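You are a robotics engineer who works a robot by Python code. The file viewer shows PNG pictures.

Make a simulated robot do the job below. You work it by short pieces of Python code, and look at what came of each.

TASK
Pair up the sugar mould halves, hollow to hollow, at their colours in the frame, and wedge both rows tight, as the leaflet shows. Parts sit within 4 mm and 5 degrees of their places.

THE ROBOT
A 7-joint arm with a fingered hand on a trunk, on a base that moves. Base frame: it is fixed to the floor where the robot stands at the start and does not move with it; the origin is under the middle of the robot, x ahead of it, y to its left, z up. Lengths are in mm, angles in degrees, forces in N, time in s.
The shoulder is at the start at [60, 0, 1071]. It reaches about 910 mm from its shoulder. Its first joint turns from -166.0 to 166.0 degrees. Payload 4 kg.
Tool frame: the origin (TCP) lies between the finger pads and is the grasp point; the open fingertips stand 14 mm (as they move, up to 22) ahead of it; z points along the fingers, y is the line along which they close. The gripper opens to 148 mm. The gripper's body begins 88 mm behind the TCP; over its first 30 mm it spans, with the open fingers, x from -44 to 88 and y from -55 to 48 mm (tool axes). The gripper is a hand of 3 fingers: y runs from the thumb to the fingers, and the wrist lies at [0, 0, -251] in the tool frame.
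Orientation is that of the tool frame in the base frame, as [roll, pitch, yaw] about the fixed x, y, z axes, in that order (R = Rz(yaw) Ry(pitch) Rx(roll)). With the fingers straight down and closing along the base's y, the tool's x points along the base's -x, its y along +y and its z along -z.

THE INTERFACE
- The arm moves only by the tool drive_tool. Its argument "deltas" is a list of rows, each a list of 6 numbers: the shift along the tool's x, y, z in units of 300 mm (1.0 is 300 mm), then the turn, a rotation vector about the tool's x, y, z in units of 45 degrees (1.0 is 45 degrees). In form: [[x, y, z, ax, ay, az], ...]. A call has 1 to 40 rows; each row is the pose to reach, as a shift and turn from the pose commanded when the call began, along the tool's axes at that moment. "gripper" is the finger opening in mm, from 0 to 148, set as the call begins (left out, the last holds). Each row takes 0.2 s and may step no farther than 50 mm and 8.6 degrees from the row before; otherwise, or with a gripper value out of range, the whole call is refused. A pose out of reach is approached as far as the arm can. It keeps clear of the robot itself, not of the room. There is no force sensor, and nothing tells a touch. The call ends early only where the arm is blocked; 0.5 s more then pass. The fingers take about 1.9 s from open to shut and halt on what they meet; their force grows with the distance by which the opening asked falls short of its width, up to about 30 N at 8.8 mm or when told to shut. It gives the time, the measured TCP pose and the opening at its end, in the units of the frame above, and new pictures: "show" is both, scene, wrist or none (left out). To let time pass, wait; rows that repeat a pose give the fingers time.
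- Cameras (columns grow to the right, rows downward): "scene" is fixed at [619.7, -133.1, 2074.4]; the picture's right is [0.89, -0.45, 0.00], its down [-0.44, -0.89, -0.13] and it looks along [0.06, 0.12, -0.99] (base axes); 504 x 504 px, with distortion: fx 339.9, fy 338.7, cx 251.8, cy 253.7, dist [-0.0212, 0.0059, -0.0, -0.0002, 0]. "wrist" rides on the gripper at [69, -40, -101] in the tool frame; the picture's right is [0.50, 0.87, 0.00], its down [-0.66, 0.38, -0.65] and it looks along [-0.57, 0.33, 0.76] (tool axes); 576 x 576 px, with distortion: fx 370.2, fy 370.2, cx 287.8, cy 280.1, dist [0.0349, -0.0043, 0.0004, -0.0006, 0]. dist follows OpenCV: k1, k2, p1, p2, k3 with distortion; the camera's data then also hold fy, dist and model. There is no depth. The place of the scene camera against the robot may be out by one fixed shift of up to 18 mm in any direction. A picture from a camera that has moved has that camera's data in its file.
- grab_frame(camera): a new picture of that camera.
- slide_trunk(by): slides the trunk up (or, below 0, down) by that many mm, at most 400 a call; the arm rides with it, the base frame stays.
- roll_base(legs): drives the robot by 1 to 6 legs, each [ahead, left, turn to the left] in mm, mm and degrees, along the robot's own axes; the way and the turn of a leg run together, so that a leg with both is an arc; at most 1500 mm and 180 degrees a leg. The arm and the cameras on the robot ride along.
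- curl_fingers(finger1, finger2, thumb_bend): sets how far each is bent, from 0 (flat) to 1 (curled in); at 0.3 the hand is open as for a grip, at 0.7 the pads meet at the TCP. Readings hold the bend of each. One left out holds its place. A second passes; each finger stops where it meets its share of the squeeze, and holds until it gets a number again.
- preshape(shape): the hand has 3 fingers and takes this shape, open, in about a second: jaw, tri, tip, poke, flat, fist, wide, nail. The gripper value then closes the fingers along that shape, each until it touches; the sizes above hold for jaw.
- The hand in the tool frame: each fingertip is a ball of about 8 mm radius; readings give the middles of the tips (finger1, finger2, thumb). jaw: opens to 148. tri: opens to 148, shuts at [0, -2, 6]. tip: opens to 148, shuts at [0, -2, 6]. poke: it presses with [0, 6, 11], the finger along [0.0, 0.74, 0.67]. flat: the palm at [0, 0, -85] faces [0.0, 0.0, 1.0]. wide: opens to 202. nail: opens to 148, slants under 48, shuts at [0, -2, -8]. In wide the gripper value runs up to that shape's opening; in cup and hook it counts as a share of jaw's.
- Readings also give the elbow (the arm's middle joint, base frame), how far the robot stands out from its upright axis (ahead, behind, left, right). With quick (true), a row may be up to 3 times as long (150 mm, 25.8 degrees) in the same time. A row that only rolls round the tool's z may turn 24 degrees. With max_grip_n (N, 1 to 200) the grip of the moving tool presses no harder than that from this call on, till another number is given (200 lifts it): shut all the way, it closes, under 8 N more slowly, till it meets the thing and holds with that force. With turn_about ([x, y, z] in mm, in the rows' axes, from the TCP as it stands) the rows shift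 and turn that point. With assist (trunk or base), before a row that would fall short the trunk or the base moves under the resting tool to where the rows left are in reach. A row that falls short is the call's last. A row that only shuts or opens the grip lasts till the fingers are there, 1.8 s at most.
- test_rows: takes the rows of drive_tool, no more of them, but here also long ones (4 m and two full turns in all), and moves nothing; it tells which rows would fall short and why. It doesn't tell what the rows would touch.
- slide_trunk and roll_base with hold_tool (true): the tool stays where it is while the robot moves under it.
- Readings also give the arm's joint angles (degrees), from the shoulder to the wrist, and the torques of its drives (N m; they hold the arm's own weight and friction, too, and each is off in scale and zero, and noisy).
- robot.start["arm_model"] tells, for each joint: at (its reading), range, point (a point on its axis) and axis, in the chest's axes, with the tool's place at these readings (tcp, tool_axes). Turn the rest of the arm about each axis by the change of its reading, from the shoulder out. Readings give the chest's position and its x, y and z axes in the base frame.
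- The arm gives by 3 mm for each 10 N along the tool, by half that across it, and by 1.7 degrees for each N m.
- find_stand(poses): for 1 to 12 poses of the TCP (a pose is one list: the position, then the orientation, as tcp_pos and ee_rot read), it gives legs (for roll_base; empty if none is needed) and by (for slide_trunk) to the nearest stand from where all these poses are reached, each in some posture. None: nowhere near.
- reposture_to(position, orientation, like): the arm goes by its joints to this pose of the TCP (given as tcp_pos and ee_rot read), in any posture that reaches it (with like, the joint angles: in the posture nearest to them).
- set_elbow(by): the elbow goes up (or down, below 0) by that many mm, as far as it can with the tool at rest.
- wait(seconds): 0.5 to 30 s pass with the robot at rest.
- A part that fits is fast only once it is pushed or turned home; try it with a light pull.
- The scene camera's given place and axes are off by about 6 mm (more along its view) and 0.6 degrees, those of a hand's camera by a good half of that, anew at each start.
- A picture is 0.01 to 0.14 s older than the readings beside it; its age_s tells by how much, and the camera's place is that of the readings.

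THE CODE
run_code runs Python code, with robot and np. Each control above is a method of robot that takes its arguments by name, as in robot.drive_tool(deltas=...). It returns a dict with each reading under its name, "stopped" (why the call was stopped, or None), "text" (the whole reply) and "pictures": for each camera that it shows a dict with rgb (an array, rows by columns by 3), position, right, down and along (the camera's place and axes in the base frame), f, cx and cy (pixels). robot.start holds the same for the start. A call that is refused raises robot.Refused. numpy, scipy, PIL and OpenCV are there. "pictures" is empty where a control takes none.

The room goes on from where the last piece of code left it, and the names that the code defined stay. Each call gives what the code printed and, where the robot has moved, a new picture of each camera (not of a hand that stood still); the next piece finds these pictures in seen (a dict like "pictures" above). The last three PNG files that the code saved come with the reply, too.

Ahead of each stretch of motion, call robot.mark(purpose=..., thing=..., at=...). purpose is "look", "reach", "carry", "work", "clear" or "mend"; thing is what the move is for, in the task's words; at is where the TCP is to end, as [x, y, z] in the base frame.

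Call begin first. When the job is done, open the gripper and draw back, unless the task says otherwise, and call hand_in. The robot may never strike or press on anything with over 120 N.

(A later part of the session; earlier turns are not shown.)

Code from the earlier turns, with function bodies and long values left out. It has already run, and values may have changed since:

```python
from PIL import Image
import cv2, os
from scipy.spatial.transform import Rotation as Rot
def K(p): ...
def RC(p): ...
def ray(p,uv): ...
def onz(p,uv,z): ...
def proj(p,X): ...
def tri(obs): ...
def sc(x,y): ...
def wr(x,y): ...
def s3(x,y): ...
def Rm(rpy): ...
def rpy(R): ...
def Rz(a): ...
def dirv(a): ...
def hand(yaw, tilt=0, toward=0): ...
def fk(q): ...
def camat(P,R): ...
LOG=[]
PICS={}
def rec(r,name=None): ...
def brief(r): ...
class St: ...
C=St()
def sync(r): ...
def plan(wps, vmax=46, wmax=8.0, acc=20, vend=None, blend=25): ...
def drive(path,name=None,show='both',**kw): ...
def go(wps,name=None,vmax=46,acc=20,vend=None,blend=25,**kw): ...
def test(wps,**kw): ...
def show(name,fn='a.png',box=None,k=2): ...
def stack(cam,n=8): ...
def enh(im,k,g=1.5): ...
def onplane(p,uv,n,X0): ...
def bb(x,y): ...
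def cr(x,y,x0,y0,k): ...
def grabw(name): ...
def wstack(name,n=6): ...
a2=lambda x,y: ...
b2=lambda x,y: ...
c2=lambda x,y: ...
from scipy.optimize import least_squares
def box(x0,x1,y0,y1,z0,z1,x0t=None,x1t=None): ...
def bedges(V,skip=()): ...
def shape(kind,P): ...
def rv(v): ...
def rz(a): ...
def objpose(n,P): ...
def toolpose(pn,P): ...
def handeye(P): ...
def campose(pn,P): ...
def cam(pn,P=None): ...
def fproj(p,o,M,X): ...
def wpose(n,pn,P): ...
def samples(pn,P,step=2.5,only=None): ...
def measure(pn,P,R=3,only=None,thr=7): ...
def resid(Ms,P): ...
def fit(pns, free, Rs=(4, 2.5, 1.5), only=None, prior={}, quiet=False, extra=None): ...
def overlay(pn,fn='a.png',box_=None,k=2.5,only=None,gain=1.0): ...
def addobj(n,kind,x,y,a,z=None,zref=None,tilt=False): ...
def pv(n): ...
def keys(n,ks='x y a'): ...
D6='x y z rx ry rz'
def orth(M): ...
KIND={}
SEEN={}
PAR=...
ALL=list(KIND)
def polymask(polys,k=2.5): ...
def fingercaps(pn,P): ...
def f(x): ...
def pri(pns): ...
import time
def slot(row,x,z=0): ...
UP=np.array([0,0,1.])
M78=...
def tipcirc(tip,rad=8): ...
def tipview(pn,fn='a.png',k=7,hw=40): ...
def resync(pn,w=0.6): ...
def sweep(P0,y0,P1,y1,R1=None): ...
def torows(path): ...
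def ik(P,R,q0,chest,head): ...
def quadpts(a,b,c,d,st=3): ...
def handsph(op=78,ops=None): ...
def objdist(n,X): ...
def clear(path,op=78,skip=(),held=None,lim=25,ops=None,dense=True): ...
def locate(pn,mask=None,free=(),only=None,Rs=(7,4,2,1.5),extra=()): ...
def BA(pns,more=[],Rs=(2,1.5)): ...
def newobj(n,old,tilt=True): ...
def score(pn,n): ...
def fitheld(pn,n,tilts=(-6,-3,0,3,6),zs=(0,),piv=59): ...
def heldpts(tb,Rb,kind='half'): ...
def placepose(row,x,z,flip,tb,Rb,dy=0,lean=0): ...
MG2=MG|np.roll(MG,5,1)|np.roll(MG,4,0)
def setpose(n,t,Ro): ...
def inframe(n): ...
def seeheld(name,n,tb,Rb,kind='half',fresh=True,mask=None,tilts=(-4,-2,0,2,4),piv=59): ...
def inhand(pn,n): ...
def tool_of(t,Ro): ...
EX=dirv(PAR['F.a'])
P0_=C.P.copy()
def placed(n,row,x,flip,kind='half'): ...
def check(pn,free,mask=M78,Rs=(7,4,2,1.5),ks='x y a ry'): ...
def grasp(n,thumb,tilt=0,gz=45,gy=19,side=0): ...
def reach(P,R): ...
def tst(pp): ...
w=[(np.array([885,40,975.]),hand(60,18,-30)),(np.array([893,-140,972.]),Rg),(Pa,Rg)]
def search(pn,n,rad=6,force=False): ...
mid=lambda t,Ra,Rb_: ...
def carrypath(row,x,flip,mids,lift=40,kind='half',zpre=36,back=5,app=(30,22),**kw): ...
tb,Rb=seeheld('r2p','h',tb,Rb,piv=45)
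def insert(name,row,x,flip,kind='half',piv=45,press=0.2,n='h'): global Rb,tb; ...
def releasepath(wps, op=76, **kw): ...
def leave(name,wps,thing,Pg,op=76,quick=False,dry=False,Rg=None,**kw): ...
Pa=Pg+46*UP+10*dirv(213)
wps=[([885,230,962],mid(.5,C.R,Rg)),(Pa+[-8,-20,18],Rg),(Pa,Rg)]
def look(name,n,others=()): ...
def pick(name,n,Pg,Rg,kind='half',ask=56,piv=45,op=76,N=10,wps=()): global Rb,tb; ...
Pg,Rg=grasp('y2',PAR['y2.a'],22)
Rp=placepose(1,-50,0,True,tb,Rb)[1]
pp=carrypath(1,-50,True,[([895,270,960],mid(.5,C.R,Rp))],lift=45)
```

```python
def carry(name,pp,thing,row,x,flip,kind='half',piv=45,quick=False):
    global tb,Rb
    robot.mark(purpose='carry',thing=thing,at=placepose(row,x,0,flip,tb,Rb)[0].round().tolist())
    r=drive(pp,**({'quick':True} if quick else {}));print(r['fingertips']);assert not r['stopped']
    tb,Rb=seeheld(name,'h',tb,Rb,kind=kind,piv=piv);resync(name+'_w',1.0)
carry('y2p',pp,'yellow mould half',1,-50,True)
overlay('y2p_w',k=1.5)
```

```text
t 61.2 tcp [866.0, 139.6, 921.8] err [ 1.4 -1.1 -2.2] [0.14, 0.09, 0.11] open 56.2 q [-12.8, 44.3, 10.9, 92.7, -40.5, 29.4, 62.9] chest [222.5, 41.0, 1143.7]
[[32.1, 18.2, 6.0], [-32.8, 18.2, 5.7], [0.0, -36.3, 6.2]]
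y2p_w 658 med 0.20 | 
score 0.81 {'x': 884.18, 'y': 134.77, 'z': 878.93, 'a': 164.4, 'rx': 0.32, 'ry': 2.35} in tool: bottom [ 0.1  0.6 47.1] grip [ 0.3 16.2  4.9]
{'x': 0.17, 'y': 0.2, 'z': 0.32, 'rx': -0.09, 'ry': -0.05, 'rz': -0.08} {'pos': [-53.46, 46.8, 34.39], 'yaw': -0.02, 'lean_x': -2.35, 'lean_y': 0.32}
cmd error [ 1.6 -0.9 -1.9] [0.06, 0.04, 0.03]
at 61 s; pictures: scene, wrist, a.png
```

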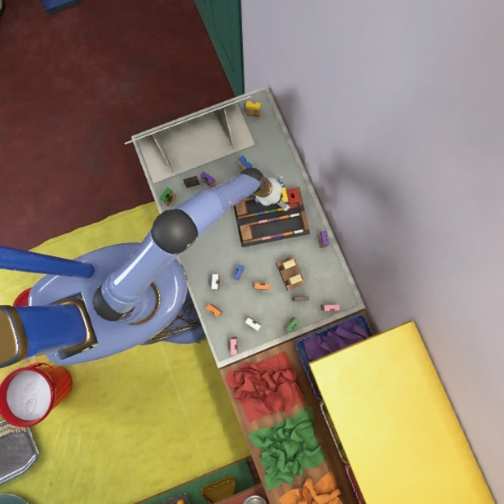

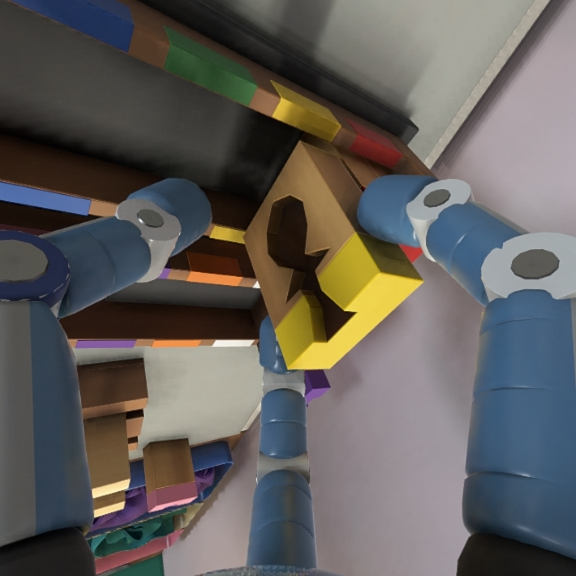

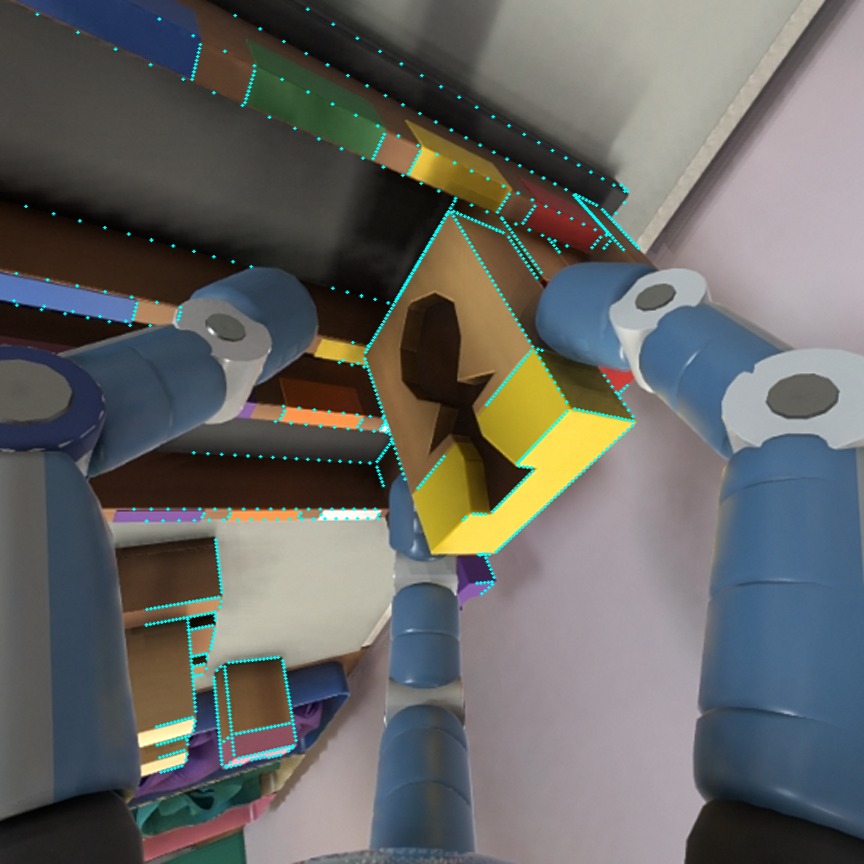

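```python
insert('y2d',1,-50,True)
placed('A2',1,-50.3,True)
for gz in (42,50):
  for tilt in (45,50,55,60,65):
    for side in (0,6):
        Pg,Rg=grasp('y1',PAR['y1.a'],-tilt,gz=gz,side=side)
        print(gz,tilt,side,reach(Pg,Rg),clear([(Pg,Rg)],76,dense=False,lim=30))
```

```text
{'F': (7.7, 'f2', 5), 'A1': (-0.1, 'f1', 5)}
t 62.9 tcp [869.7, 139.8, 889.6] err [-1.7  1.5  1.1] [-0.09, -0.17, -0.04] open 56.7 q [-12.0, 49.1, 11.3, 89.8, -39.5, 28.8, 61.3] chest [222.4, 41.0, 1143.7]
[[32.1, 18.2, 6.0], [-32.8, 18.2, 5.7], [0.0, -36.3, 6.2]]
y2d_w 714 med 0.24 | 
score 0.72 {'x': 886.34, 'y': 136.06, 'z': 845.51, 'a': 164.54, 'rx': -0.55, 'ry': 0.3} in tool: bottom [ 0.7  1.  46.7] grip [ 0.5 16.5  4.5]
{'x': -0.23, 'y': 0.1, 'z': -0.68, 'rx': 0.0, 'ry': 0.04, 'rz': 0.04} {'pos': [-51.73, 48.62, 0.96], 'yaw': 0.11, 'lean_x': -0.3, 'lean_y': -0.55}
cmd error [-1.9  1.6  0.5] [-0.09, -0.12, 0.0]
42 45 0 669 {'board': (-7.4, 'body', 0), 'y1': (4.9, 'f2', 0)}
42 45 6 677 {'wall': (27.5, 'cam', 0), 'board': (-1.0, 'body', 0), 'table': (26.0, 'f1', 0), 'y1': (4.4, 'f1', 0)}
42 50 0 656 {'board': (-1.1, 'body', 0), 'table': (29.9, 'f2', 0), 'y1': (4.9, 'f2', 0)}
42 50 6 663 {'board': (6.2, 'body', 0), 'table': (25.8, 'f1', 0), 'y1': (4.4, 'f1', 0)}
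42 55 0 644 {'board': (7.9, 'body', 0), 'table': (29.7, 'f1', 0), 'y1': (4.9, 'f2', 0)}
42 55 6 652 {'board': (12.7, 'body', 0), 'table': (25.6, 'f1', 0), 'y1': (4.3, 'f1', 0)}
42 60 0 636 {'board': (12.6, 'th', 0), 'table': (29.5, 'f1', 0), 'y1': (4.9, 'f1', 0)}
42 60 6 642 {'board': (12.8, 'f2', 0), 'table': (25.4, 'f1', 0), 'y1': (4.3, 'f1', 0)}
42 65 0 629 {'board': (13.6, 'th', 0), 'table': (29.4, 'f1', 0), 'y1': (4.9, 'f1', 0)}
42 65 6 635 {'board': (12.7, 'f2', 0), 'table': (25.2, 'f1', 0), 'y1': (4.3, 'f1', 0)}
50 45 0 668 {'board': (-11.4, 'body', 0), 'y1': (4.9, 'f2', 0)}
50 45 6 676 {'wall': (27.5, 'cam', 0), 'board': (-4.9, 'body', 0), 'y1': (4.4, 'f1', 0)}
50 50 0 654 {'board': (-5.0, 'body', 0), 'y1': (4.9, 'f2', 0)}
50 50 6 662 {'board': (2.8, 'body', 0), 'y1': (4.4, 'f1', 0)}
50 55 0 643 {'board': (4.0, 'body', 0), 'y1': (4.9, 'f2', 0)}
50 55 6 650 {'board': (8.8, 'body', 0), 'y1': (4.3, 'f1', 0)}
50 60 0 634 {'board': (10.4, 'th', 0), 'y1': (4.9, 'f1', 0)}
50 60 6 641 {'board': (9.0, 'f2', 0), 'y1': (4.3, 'f1', 0)}
50 65 0 627 {'board': (11.0, 'f2', 0), 'y1': (4.9, 'f1', 0)}
50 65 6 633 {'board': (8.9, 'f2', 0), 'y1': (4.3, 'f1', 0)}
at 63 s; pictures: scene, wrist
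```

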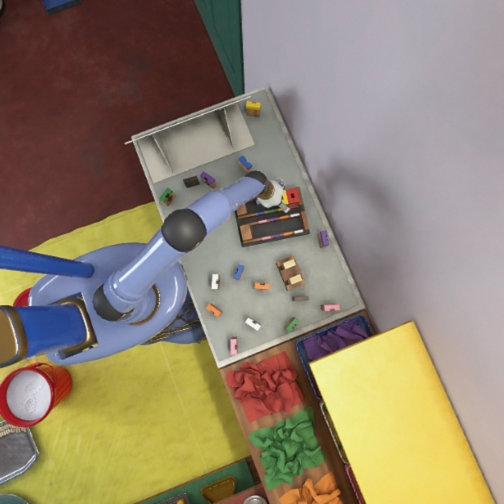

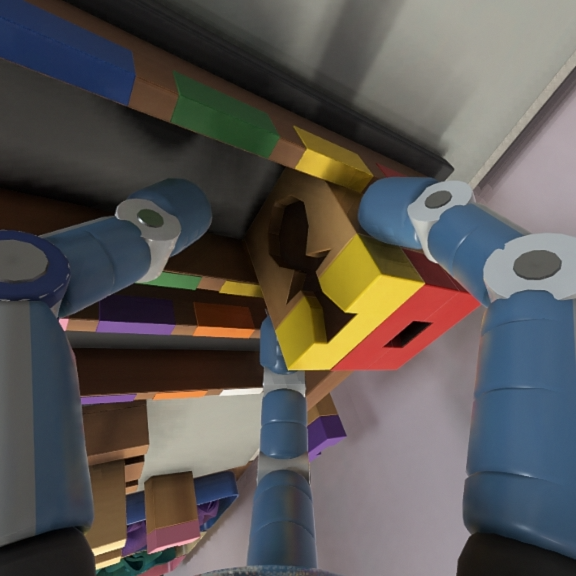

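```python
def iks(P,R,q3s=(-60,-40,-20,0,20,40,60)):
    ch=np.array(LOG[-1]['chest position']);hd=-5.55;Pc=rz(-hd)@(P-ch);Rc=rz(-hd)@R
    for q3 in q3s:
        def f(q):
            p,r,_=fk(q);return np.r_[p-Pc,100*Rot.from_matrix(r@Rc.T).as_rotvec(),(q[2]-q3)]
        for q5 in(0,90,-90,180):
            o=least_squares(f,np.array([-20,50,q3,70,q5,30,100.]))
            if o.cost<1e-3 and o.x[3]>0:
                q=(o.x+180)%360-180
                if abs(q[4])>90: q=(q*[1,1,1,1,1,-1,1]+[0,0,0,0,180,0,180]+180)%360-180
                print('  ',q,'elbow',rz(hd)@fk(q)[2][3]+ch);break
Pg,Rg=grasp('y1',PAR['y1.a'],-60,gz=45)
print('pick');iks(Pg,Rg)
t_,R_=objpose('y1',PAR);tb1,Rb1=Rg.T@(t_-Pg),Rg.T@R_
print('out');iks(Pg-130*dirv(53)+15*UP,Rg)
Pp,Rp=placepose(1,-70,0,False,tb1,Rb1);print('place',clear([(Pp,Rp)],76,dense=False));iks(Pp,Rp)
```

```text
pick
   [-54.5  89.6 -60.   46.6 -43.8 -42.9 -89.3] elbow [ 527.2  268.2 1125.7]
   [-49.2  83.3 -40.   46.6 -56.7 -36.3 -97.8] elbow [ 542.7  251.2 1153.1]
   [ -42.2   79.4  -20.    46.6  -69.7  -28.9 -104.7] elbow [ 560.   226.6 1170.3]
   [ -34.5   78.     0.    46.6  -84.2  -21.1 -109. ] elbow [ 577.   198.1 1176. ]
   [-26.7  79.4  20.   46.6  75.5  13.1  73.1] elbow [ 592.   168.6 1170.2]
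   [-19.8  83.3  40.   46.6  25.9   6.5 104.1] elbow [ 603.6  140.9 1153.1]
   [-14.5  89.6  60.   46.6 -56.9   9.2 168. ] elbow [ 609.9  118.7 1125.8]
out
   [ -66.3   78.9  -60.    90.   -34.5  -64.8 -110.8] elbow [ 472.6  311.2 1188.9]
   [ -55.6   66.6  -40.    90.   -43.   -54.4 -125.8] elbow [ 505.6  265.4 1250.1]
   [ -42.5   59.8  -20.    90.   -48.1  -44.3 -138.6] elbow [ 535.9  210.6 1281.6]
   [ -28.5   57.7    0.    90.   -50.3  -34.7 -151.6] elbow [ 562.   153.7 1291.1]
   [ -14.5   59.8   20.    90.   -48.2  -25.1 -168.1] elbow [ 584.6   95.3 1281.6]
   [ -1.4  66.6  40.   90.  -32.7 -15.7 161.1] elbow [ 603.    35.4 1250.1]
   [  9.4  78.9  60.   90.   19.3 -13.3  91.2] elbow [ 612.8  -20.2 1189. ]
place {'F': (5.7, 'f1', 0), 'A1': (22.4, 'th', 0), 'A2': (9.2, 'f1', 0)}
   [ -75.5   75.5  -60.   112.5   -0.4  -19.1 -104.4] elbow [ 425.4  334.7 1208.3]
   [ -61.3   59.8  -40.   112.5   36.1  -26.3 -158. ] elbow [ 473.1  274.4 1286.8]
   [-45.3  52.1 -20.  112.5  45.7 -36.9 179. ] elbow [ 510.6  208.8 1321.6]
   [-28.5  49.8   0.  112.5  47.5 -47.  165. ] elbow [ 540.6  144.6 1331.4]
   [-11.7  52.1  20.  112.5  46.2 -57.  153.1] elbow [ 565.8   78.4 1321.6]
   [  4.4  59.8  40.  112.5  42.  -68.1 140.3] elbow [ 586.7    5.7 1286.8]
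   [ 18.5  75.5  60.  112.5  33.2 -81.1 123. ] elbow [ 596.9  -70.5 1208.3]
at 63 s; pictures: none, as the robot has not moved
```

```python
U1=dirv(PAR['y1.a'])
Pa=Pg-45*U1+6*UP
Po=Pg-135*U1+25*UP
wps=[([850,230,985],mid(.45,C.R,Rg)),(Po+[0,0,25],Rg),(Pa-30*U1+4*UP,Rg),(Pa,Rg)]
head,rest=releasepath(wps)
print(len(rest),clear(head+rest+[(Pg,Rg)],76,lim=30))
Pp,Rp=placepose(1,-75,36,False,tb1,Rb1)
back=[(Pg+10*UP-10*U1,Rg),(Po,Rg),(np.array([850,290,975.]),mid(.4,Rg,Rp)),(Pp+35*UP-22*EX,Rp),(Pp,Rp),placepose(1,-70,0,False,tb1,Rb1)]
seq=head[-1:]+rest+[(Pg,Rg)]+back
print(len(seq),robot.test_rows(deltas=torows(seq))['text'])
```

```text
21 {'board': (-7.8, 'f2', 21), 'table': (25.6, 'th', 0), 'F': (10.4, 'f2', 0), 'y1': (4.9, 'f1', 24), 'b1': (18.9, 'f2', 17), 'A0': (19.4, 'f2', 0), 'A1': (5.2, 'f2', 0), 'A2': (4.2, 'f2', 3)}
29 every row is in reach
fingertips at the last pose, as now bent (base frame): [[861.0, 108.0, 891.0], [878.0, 170.0, 892.0], [896.0, 132.0, 938.0]]
at 63 s; pictures: scene, wrist
```

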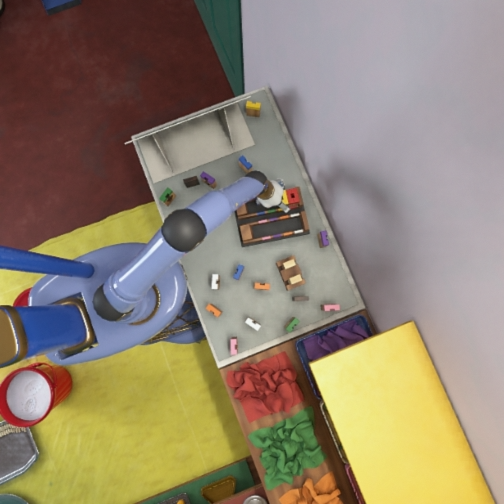

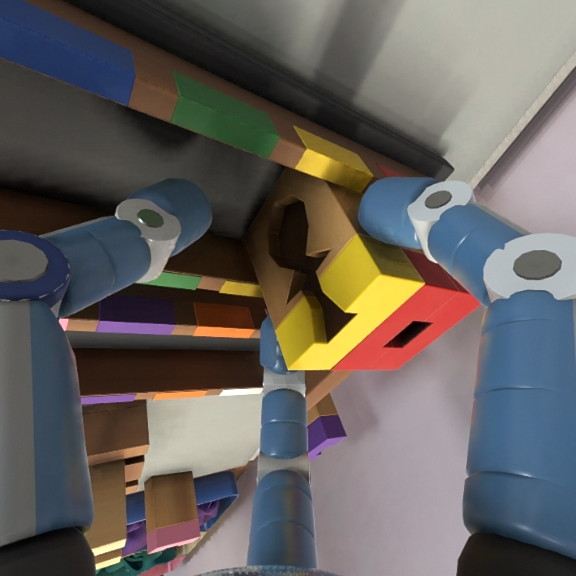

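```python
Pa=Pg-36*U1+7*UP
Pb=Pg+[-26,-95,35]
wps=[([870,225,980],mid(.5,C.R,Rg)),(Pg+[-40,-175,65],Rg),(Pb,Rg),(Pa,Rg)]
head,rest=releasepath(wps,wmax=8.3)
print(len(rest),clear(head+rest+[(Pg,Rg)],76,lim=40))
back=[(Pg+8*UP-6*U1,Rg),(Pb+[5,0,0],Rg),(np.array([880,300,975.]),mid(.3,Rg,Rp)),(Pp+35*UP-22*EX,Rp),(Pp,Rp),placepose(1,-70,0,False,tb1,Rb1)]
seq=head[-1:]+rest+[(Pg,Rg)]+back
print(len(seq),robot.test_rows(deltas=torows(seq))['text'])
```

```text
21 {'board': (10.3, 'th', 23), 'table': (25.6, 'th', 0), 'F': (10.4, 'f2', 0), 'y1': (4.9, 'f1', 24), 'b1': (32.6, 'f2', 17), 'A0': (19.4, 'f2', 0), 'A1': (5.2, 'f2', 0), 'A2': (4.2, 'f2', 3)}
29 every row is in reach
fingertips at the last pose, as now bent (base frame): [[861.0, 108.0, 891.0], [878.0, 170.0, 892.0], [896.0, 132.0, 938.0]]
at 63 s; pictures: scene, wrist
```

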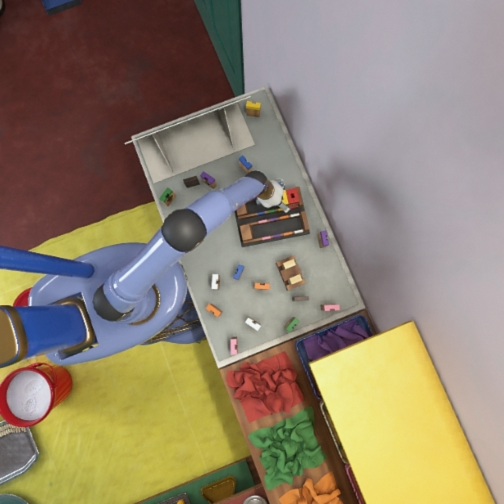

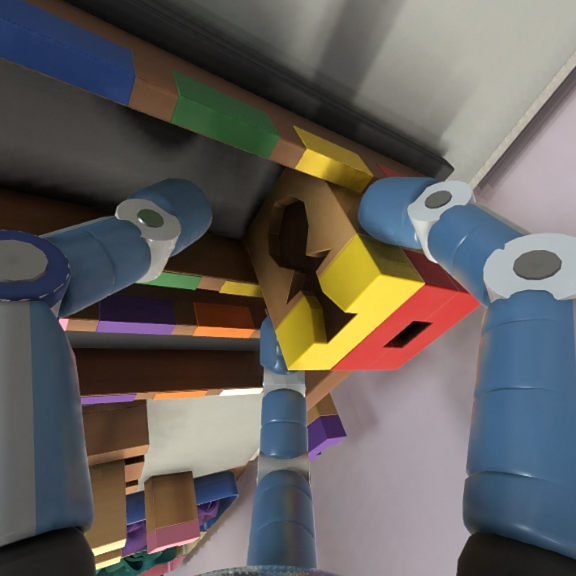

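```python
r=leave('y1a',wps[:3],'yellow mould half',Pg,wmax=8.3)
look('y1a','y1');print(r['elbow'])
overlay('y1a_w',k=1.5)
a=np.array(Image.open('a.png'));c=cam('y1a_w')
for A,B in [((919.8,579.2,836),(905.5,430.3,1097)),((902,391.4,836),(919.8,579.2,836)),((818,408,836),(822,467,1041))]:
    X=np.linspace(A,B,60);uv,z,r2=fproj(c,c['position'],RC(c),X)
    for q in uv[(z>10)&(r2<1.5)]*1.5: cv2.circle(a,(int(q[0]),int(q[1])),2,(255,0,0),-1)
Image.fromarray(a).save('a.png')
```

```text
20 reach 566 {'F': (10.4, 'f2', 0), 'A1': (5.2, 'f2', 0), 'A2': (4.2, 'f2', 3)}
t 68.6 tcp [934.4, 416.2, 932.0] err [ 2.7 -0.  -0.1] [0.2, 0.1, -0.06] open 75.8 q [1.9, 76.2, 53.4, 74.7, 30.2, -2.0, 87.2] chest [222.5, 40.9, 1143.5]
y1a_w 243 med 0.21 | 
y1 score 0.73 {'x': 955.18, 'y': 507.75, 'a': 53.36} -> {'x': 954.8, 'y': 507.11, 'a': 53.48} {'x': 0.38, 'y': 0.64, 'z': 1.77, 'rx': -0.11, 'ry': 0.01, 'rz': -0.01}
cmd error [3.  0.6 1.7] [0.09, 0.11, -0.07]
[613.4, 21.8, 1200.3]
at 69 s; pictures: scene, wrist, a.png
```

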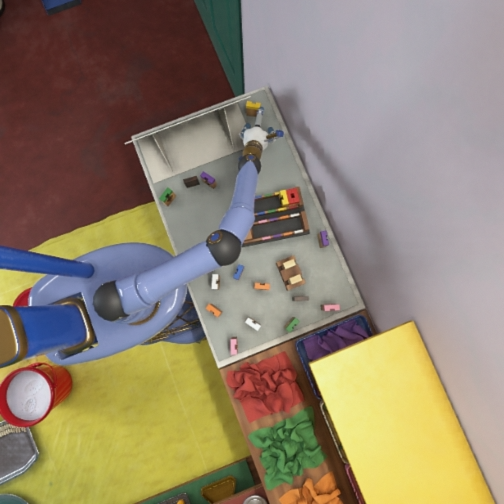

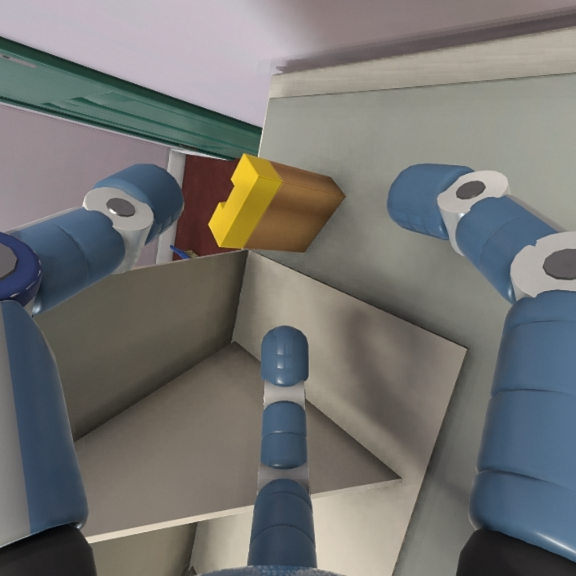

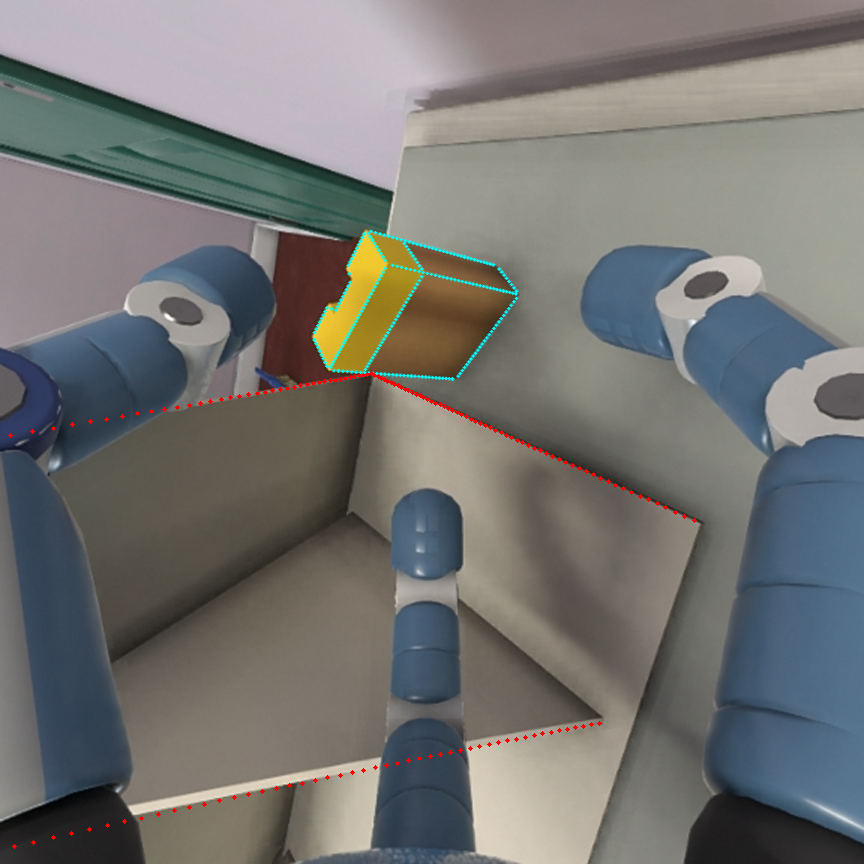

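```python
Pg,Rg=grasp('y1',PAR['y1.a'],-60,gz=46);U1=dirv(PAR['y1.a']);Pa=Pg-34*U1+6*UP
pp=plan([(Pa,Rg),(Pg,Rg)],acc=14,vend=9,vmax=22,blend=14);print(clear(pp,76,lim=30))
r=drive(pp,'y1b');look('y1b','y1');print(C.R.T@(np.array([PAR['y1.x'],PAR['y1.y'],PAR['zt']+46])-C.P))
```

```text
{'board': (11.1, 'th', 4), 'y1': (4.9, 'f1', 5)}
t 70.2 tcp [956.9, 510.6, 897.8] err [-0.5  0.  -0.3] [0.28, 0.04, -0.08] open 75.8 q [-20.3, 83.0, 37.9, 46.7, 37.6, 6.9, 94.4] chest [222.5, 40.8, 1143.5]
y1b_w 291 med 0.20 | 
y1 score 0.68 {'x': 954.8, 'y': 507.11, 'a': 53.48} -> {'x': 954.76, 'y': 506.66, 'a': 53.74} {'x': 0.04, 'y': 0.45, 'z': 1.2, 'rx': -0.32, 'ry': -0.12, 'rz': -0.0}
cmd error [-0.4  0.5  0.9] [-0.04, -0.07, -0.08]
[ 0.8 20.1  6. ]
at 70 s; pictures: scene, wrist
```

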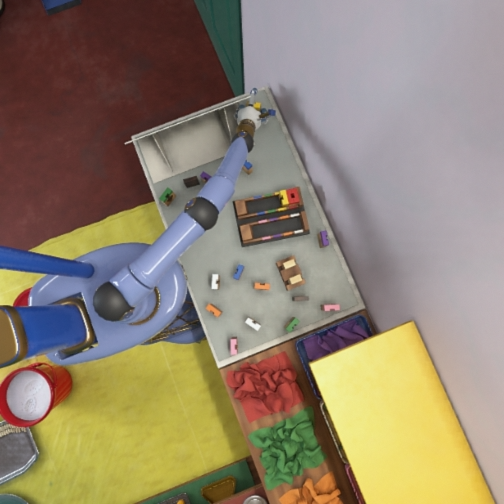

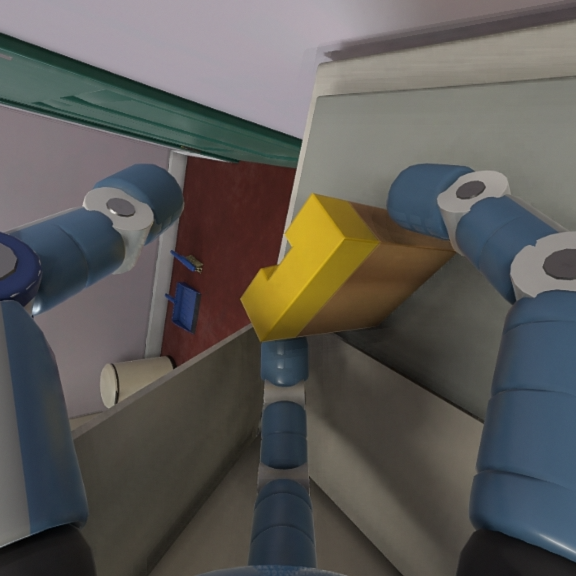

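```python
r=drive([(C.P,C.R)],gripper=56,max_grip_n=10);print(r['fingertips'])
tb,Rb=tool_of(*objpose('y1',PAR));ALL.remove('y1');time.sleep(0.6)
tb,Rb=seeheld('y1g','h',tb,Rb,piv=46,tilts=(-6,-3,0,3,6));resync('y1g_w',0.7)
Pp,Rp=placepose(1,-76,37,False,tb,Rb);P0_=C.P.copy();R0_=C.R.copy()
w=[(P0_+10*UP+[3,-10,0],R0_),(P0_+[-10,-95,35],R0_),(np.array([895,300,975.]),mid(.3,R0_,Rp)),(Pp+35*UP-22*EX,Rp),(Pp,Rp)]
pp=plan(w,vmax=40,acc=10,vend=14,blend=20,wmax=7);print(len(pp),clear(pp,56,held=heldpts(tb,Rb),lim=30),tst(pp+[placepose(1,-70,0,False,tb,Rb)]))
```

```text
t 71.5 tcp [957.0, 510.6, 897.4] err [ 0.1 -0.4 -1.6] [0.26, 0.03, -0.1] open 54.2 q [-20.2, 83.0, 38.1, 46.8, 37.6, 6.7, 94.3] chest [222.5, 41.1, 1143.5]
[[31.7, 15.4, 6.3], [-32.4, 15.4, 6.5], [0.9, -32.1, 4.6]]
Traceback (most recent call last):
  File "code61", line 4, in <module>
    tb,Rb=seeheld('y1g','h',tb,Rb,piv=46,tilts=(-6,-3,0,3,6));resync('y1g_w',0.7)
          ~~~~~~~^^^^^^^^^^^^^^^^^^^^^^^^^^^^^^^^^^^^^^^^^^^^
  File "code34", line 18, in seeheld
    fit([pn],keys(pn,D6),Rs=(8,4,2,1.5),prior=pr,only=ALL)
    ~~~^^^^^^^^^^^^^^^^^^^^^^^^^^^^^^^^^^^^^^^^^^^^^^^^^^^
ValueError: need at least one array to concatenate
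at 72 s; pictures: scene, wrist
```

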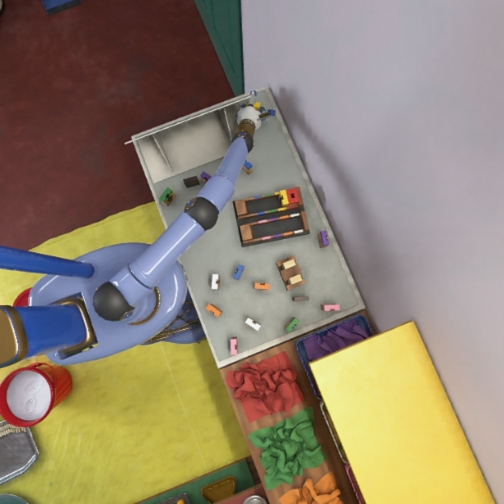

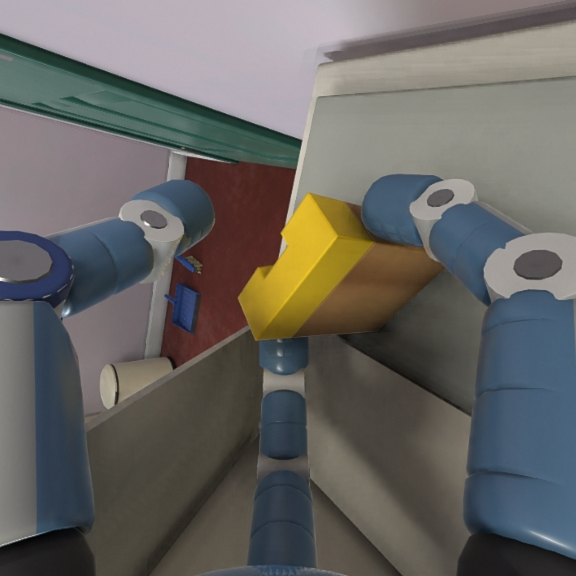

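```python
def seeheld(name,n,tb,Rb,kind='half',fresh=True,mask=None,tilts=(-4,-2,0,2,4),piv=59):
    pn=name+'_w'
    if fresh: grabw(name)
    PICS[pn]['mask']=MG2 if mask is None else mask;KIND[n]=kind;SEEN[pn]=list(ALL)+[n]
    for k in D6.split(): PAR[pn+'.'+k]=0.
    T,R=toolpose(pn,PAR);setpose(n,T+R@tb,R@Rb)
    pr={k:(0,v[1]*1.5) for k,v in pri([pn]).items()}
    try: fit([pn],keys(pn,D6),Rs=(8,4,2,1.5),prior=pr,only=ALL)
    except ValueError: print('no reference in view')
    T,R=toolpose(pn,PAR);setpose(n,T+R@tb,R@Rb)
    out=fitheld(pn,n,tilts=tilts,piv=piv,zs=(0,2));print(pv(pn),inframe(n));return out
tb,Rb=seeheld('y1g','h',tb,Rb,piv=46,tilts=(-6,-3,0,3,6))
Pp,Rp=placepose(1,-76,37,False,tb,Rb);P0_=C.P.copy();R0_=C.R.copy()
w=[(P0_+10*UP+[3,-10,0],R0_),(P0_+[-10,-95,35],R0_),(np.array([895,300,975.]),mid(.3,R0_,Rp)),(Pp+35*UP-22*EX,Rp),(Pp,Rp)]
pp=plan(w,vmax=40,acc=10,vend=14,blend=20,wmax=7);print(len(pp),clear(pp,56,held=heldpts(tb,Rb),lim=30),tst(pp+[placepose(1,-70,0,False,tb,Rb)]))
```

```text
no reference in view
score 0.70 {'x': 952.76, 'y': 505.97, 'z': 831.49, 'a': 54.05, 'rx': 0.44, 'ry': 2.43} in tool: bottom [-0.5 60.3 27.3] grip [-0.3 19.4  6.2]
{'x': 0.0, 'y': 0.0, 'z': 0.0, 'rx': 0.0, 'ry': 0.0, 'rz': 0.0} {'pos': [-87.07, 422.79, -13.05], 'yaw': 69.63, 'lean_x': 1.26, 'lean_y': 2.12}
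17 {'board': (11.4, 'th', 0), 'table': (1.5, 'held', 0), 'F': (9.3, 'held', 16), 'b1': (22.0, 'held', 8), 'A1': (25.8, 'held', 16), 'A2': (5.8, 'held', 16)} every row is in reach
at 72 s; pictures: scene, wrist
```

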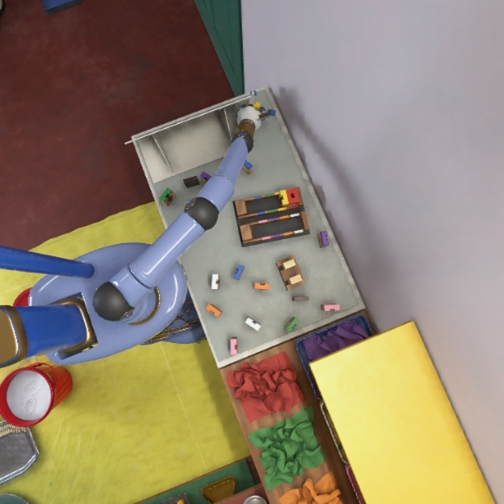

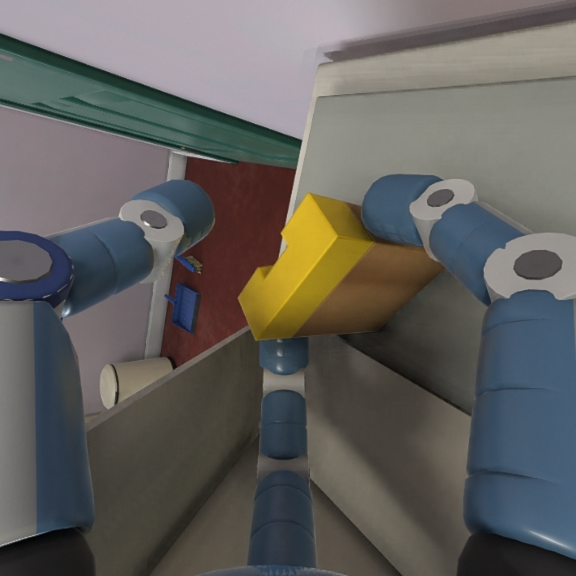

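```python
carry('y1p',pp,'yellow mould half',1,-70,False,piv=46)
overlay('y1p_w',k=2)
```

```text
t 75.6 tcp [865.5, 137.6, 946.2] err [-0.3 -2.3 -1.5] [0.4, -0.08, 0.23] open 55.3 q [21.1, 76.2, 65.3, 115.6, 32.0, -86.5, 119.8] chest [222.5, 40.5, 1147.2]
[[31.8, 18.2, 5.9], [-31.7, 18.3, 5.8], [0.8, -35.8, 5.6]]
y1p_w 538 med 0.26 | 
score 0.73 {'x': 862.44, 'y': 136.17, 'z': 882.07, 'a': -15.84, 'rx': -0.87, 'ry': 1.17} in tool: bottom [ 1.5 60.8 25.9] grip [ 0.7 19.6  5.7]
{'x': 2.0, 'y': -1.49, 'z': 1.85, 'rx': 0.0, 'ry': -0.08, 'rz': 0.06} {'pos': [-74.78, 42.31, 37.53], 'yaw': -0.28, 'lean_x': 1.17, 'lean_y': 0.86}
cmd error [ 1.7 -3.8  0.4] [0.4, -0.16, 0.28]
at 76 s; pictures: scene, wrist, a.png
```

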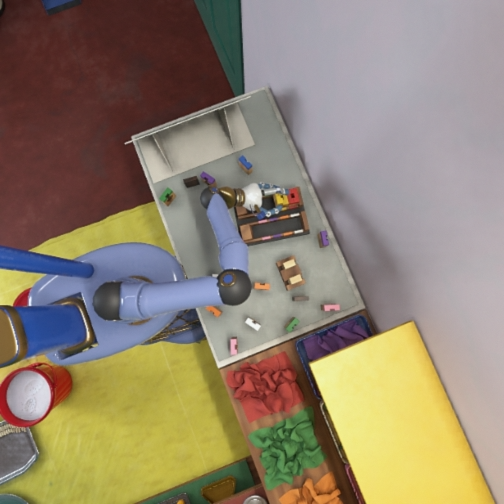

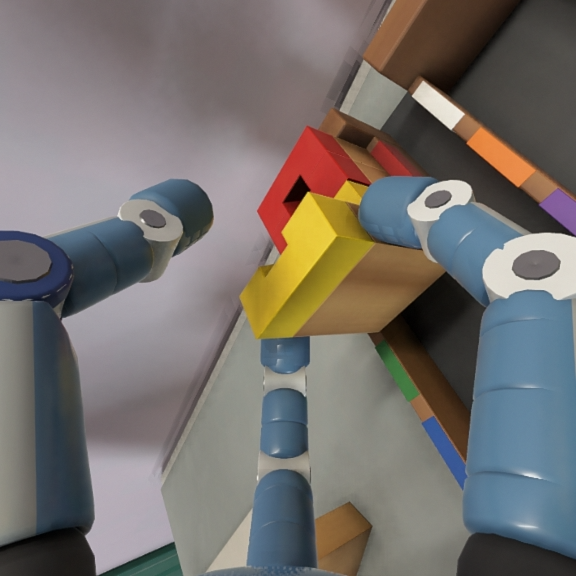

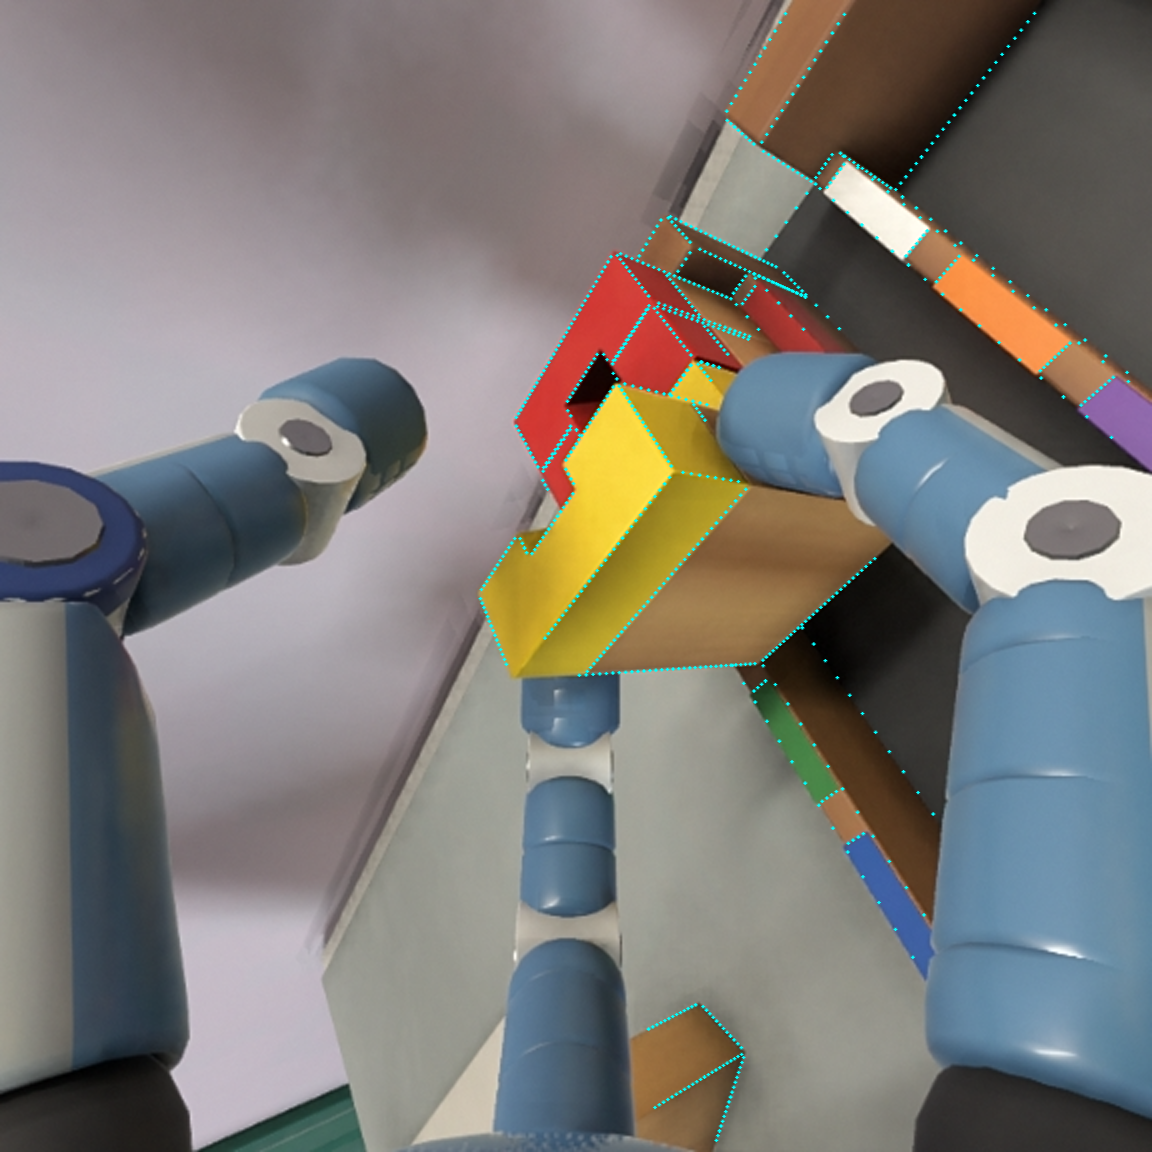

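```python
def centre(name,row,x,flip,kind='half',piv=45,z=32,dx=3):
    global tb,Rb
    r=drive([placepose(row,x-dx,z+2,flip,tb,Rb),placepose(row,x-dx,z,flip,tb,Rb)])
    tb,Rb=seeheld(name,'h',tb,Rb,kind=kind,piv=piv,tilts=(-2,0,2));resync(name+'_w',1.0)
centre('y1q',1,-70,False,piv=46)
```

```text
t 76.5 tcp [867.6, 142.1, 940.3] err [-1.3  2.6 -2.3] [-0.4, 0.05, -0.34] open 55.7 q [19.9, 77.3, 64.1, 114.9, 29.6, -87.3, 121.4] chest [222.5, 40.4, 1147.2]
y1q_w 595 med 0.29 | 
score 0.75 {'x': 866.96, 'y': 141.97, 'z': 876.46, 'a': -15.78, 'rx': 1.53, 'ry': -0.9} in tool: bottom [-0.1 59.9 26.1] grip [ 0.5 18.9  5.4]
{'x': 1.7, 'y': -1.81, 'z': 1.45, 'rx': 0.08, 'ry': -0.23, 'rz': 0.08} {'pos': [-71.98, 49.11, 31.92], 'yaw': -0.22, 'lean_x': -0.9, 'lean_y': -1.53}
cmd error [ 0.4  0.7 -0.9] [-0.32, -0.17, -0.26]
at 76 s; pictures: scene, wrist
```

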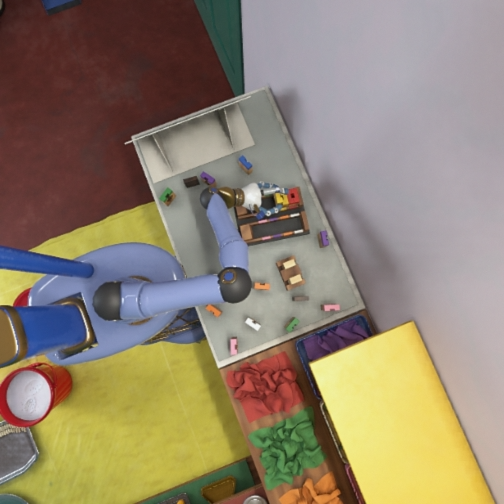

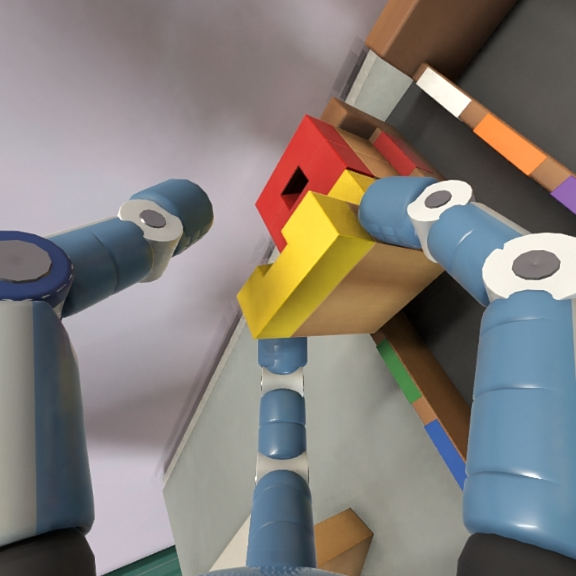

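```python
time.sleep(0.5)
tb,Rb=seeheld('y1q2','h',tb,Rb,piv=46,tilts=(-2,0,2))
overlay('y1q2_w',k=4,box_=(220,80,500,400))
print(LOG[-1]['fingertips'],LOG[-2]['fingertips'])
```

```text
y1q2_w 597 med 0.28 | 
score 0.76 {'x': 866.96, 'y': 141.97, 'z': 876.48, 'a': -15.79, 'rx': 1.53, 'ry': -0.89} in tool: bottom [-0.1 59.9 26.1] grip [ 0.5 18.9  5.3]
{'x': 1.72, 'y': -1.8, 'z': 1.45, 'rx': 0.08, 'ry': -0.21, 'rz': 0.08} {'pos': [-71.98, 49.11, 31.93], 'yaw': -0.22, 'lean_x': -0.89, 'lean_y': -1.52}
[[31.8, 18.2, 5.9], [-32.3, 17.0, 5.3], [0.8, -35.8, 5.6]] [[31.8, 18.2, 5.9], [-31.7, 18.3, 5.8], [0.8, -35.8, 5.6]]
at 76 s; pictures: a.png
```

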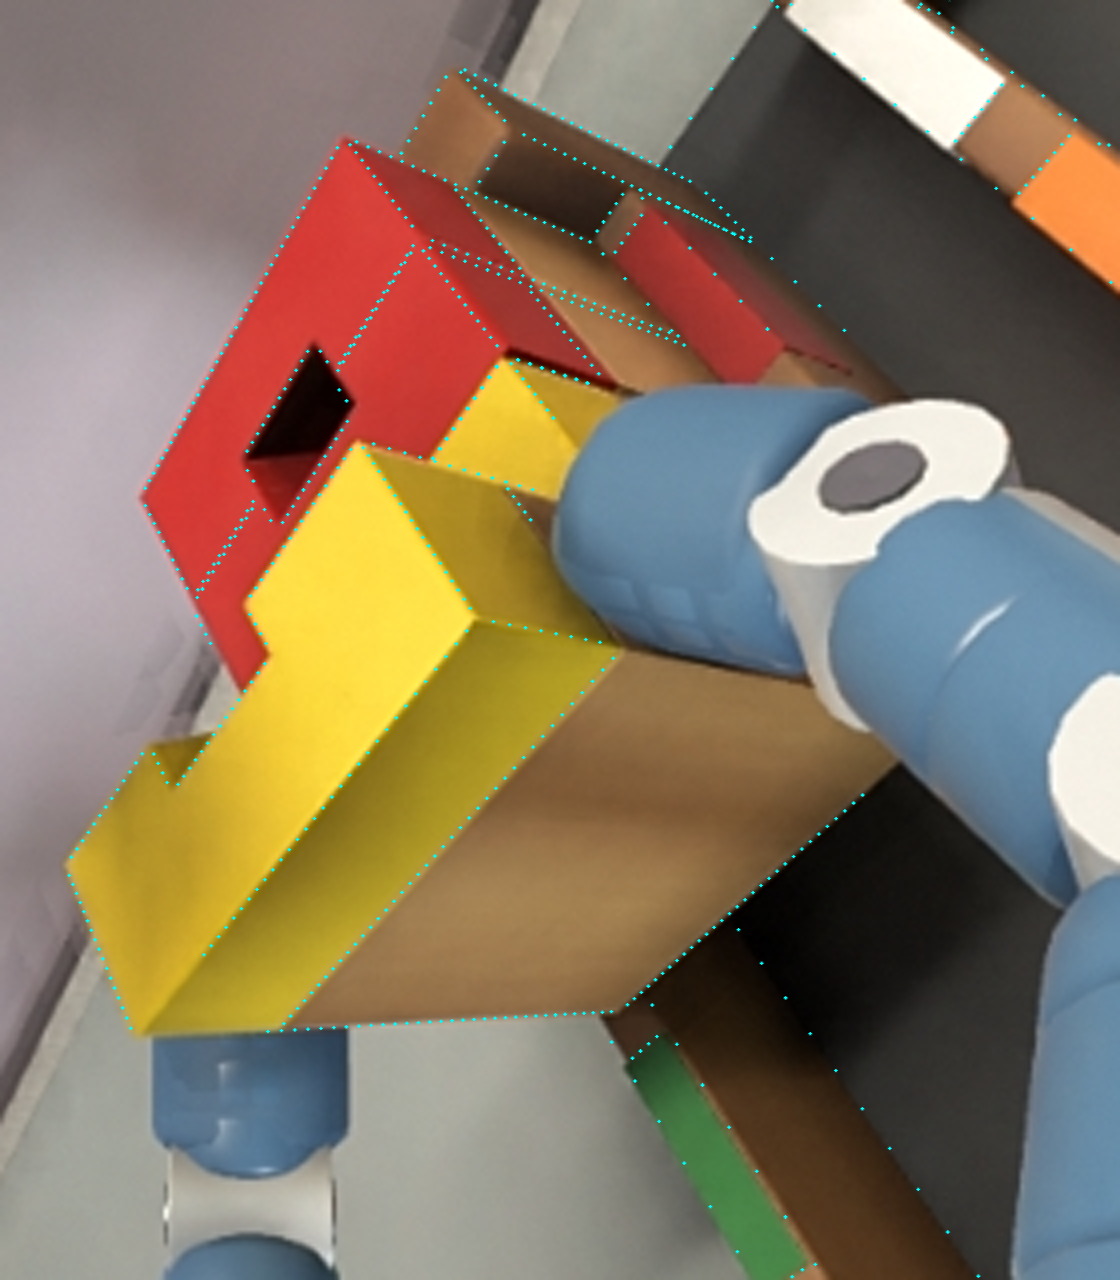

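```python
centre('y1r',1,-70,False,piv=46,z=30.3,dx=3)
```

```text
t 77.3 tcp [867.0, 140.6, 938.0] err [-2.2  0.7 -2.1] [0.02, 0.1, -0.3] open 55.2 q [19.5, 77.1, 64.1, 114.5, 31.0, -87.3, 120.1] chest [222.5, 40.4, 1147.2]
y1r_w 599 med 0.33 | 
score 0.70 {'x': 863.18, 'y': 138.98, 'z': 873.78, 'a': -15.71, 'rx': -2.44, 'ry': 1.04} in tool: bottom [ 2.1 61.4 25.8] grip [ 0.7 20.   5.8]
{'x': 1.42, 'y': -0.05, 'z': 2.21, 'rx': -0.0, 'ry': -0.16, 'rz': 0.07} {'pos': [-74.82, 45.22, 29.23], 'yaw': -0.16, 'lean_x': 1.04, 'lean_y': 2.43}
cmd error [-0.8  0.6  0.1] [0.02, -0.06, -0.22]
at 77 s; pictures: scene, wrist
```

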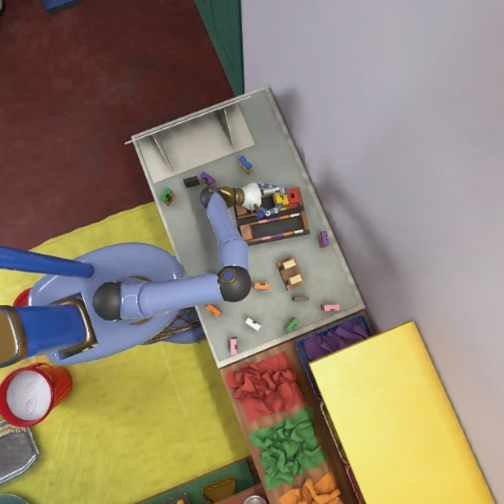

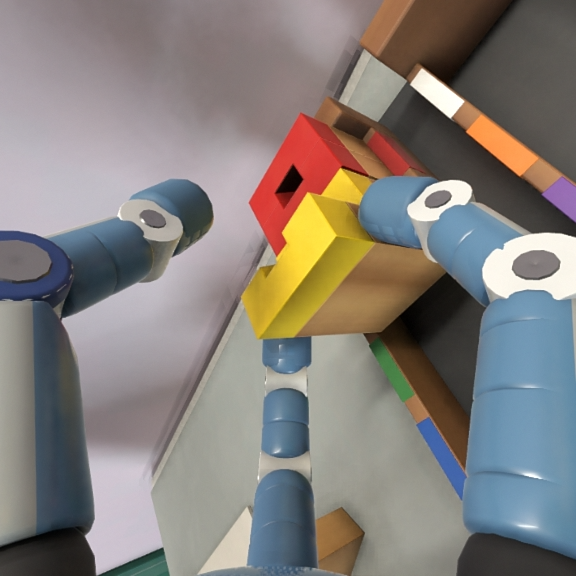

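```python
print(LOG[-1]['fingertips'])
tbB,RbB=tb,Rb
tbA=np.array([-0.1,59.9,26.1]);TA,RA=toolpose('y1q2_w',PAR)
RbA=RA.T@(rz(-15.79)@rv([1.53,-0.89,0]))
tb=0.6*tbB+0.4*tbA;Rb=mid(.4,RbB,RbA)
pp=[placepose(1,-70-dx,z,False,tb,Rb) for dx,z in[(3.3,29.5),(3,26),(2.6,19)]]
r=drive(pp);print(r['fingertips'])
tb,Rb=seeheld('y1s','h',tb,Rb,piv=46,tilts=(-2,0,2));resync('y1s_w',1.0)
```

```text
[[31.8, 18.2, 5.9], [-32.5, 19.2, 6.8], [0.8, -35.8, 5.6]]
t 78.4 tcp [868.2, 141.3, 928.2] err [-1.1  1.8 -1.4] [0.01, 0.36, 0.36] open 55.5 q [19.8, 78.4, 62.8, 114.5, 28.4, -86.5, 121.9] chest [222.4, 40.3, 1147.2]
[[31.8, 18.2, 5.9], [-31.4, 17.7, 5.9], [0.8, -35.8, 5.6]]
y1s_w 695 med 0.29 | 
score 0.70 {'x': 865.95, 'y': 140.15, 'z': 862.75, 'a': -15.45, 'rx': -0.27, 'ry': -0.69} in tool: bottom [ 1.4 60.2 26.4] grip [ 0.5 19.2  5.6]
{'x': 0.65, 'y': -1.46, 'z': 0.24, 'rx': 0.13, 'ry': -0.33, 'rz': 0.05} {'pos': [-72.47, 47.09, 18.2], 'yaw': 0.13, 'lean_x': -0.69, 'lean_y': 0.26}
cmd error [-0.5  0.3 -1.1] [0.14, 0.03, 0.41]
at 78 s; pictures: scene, wrist
```

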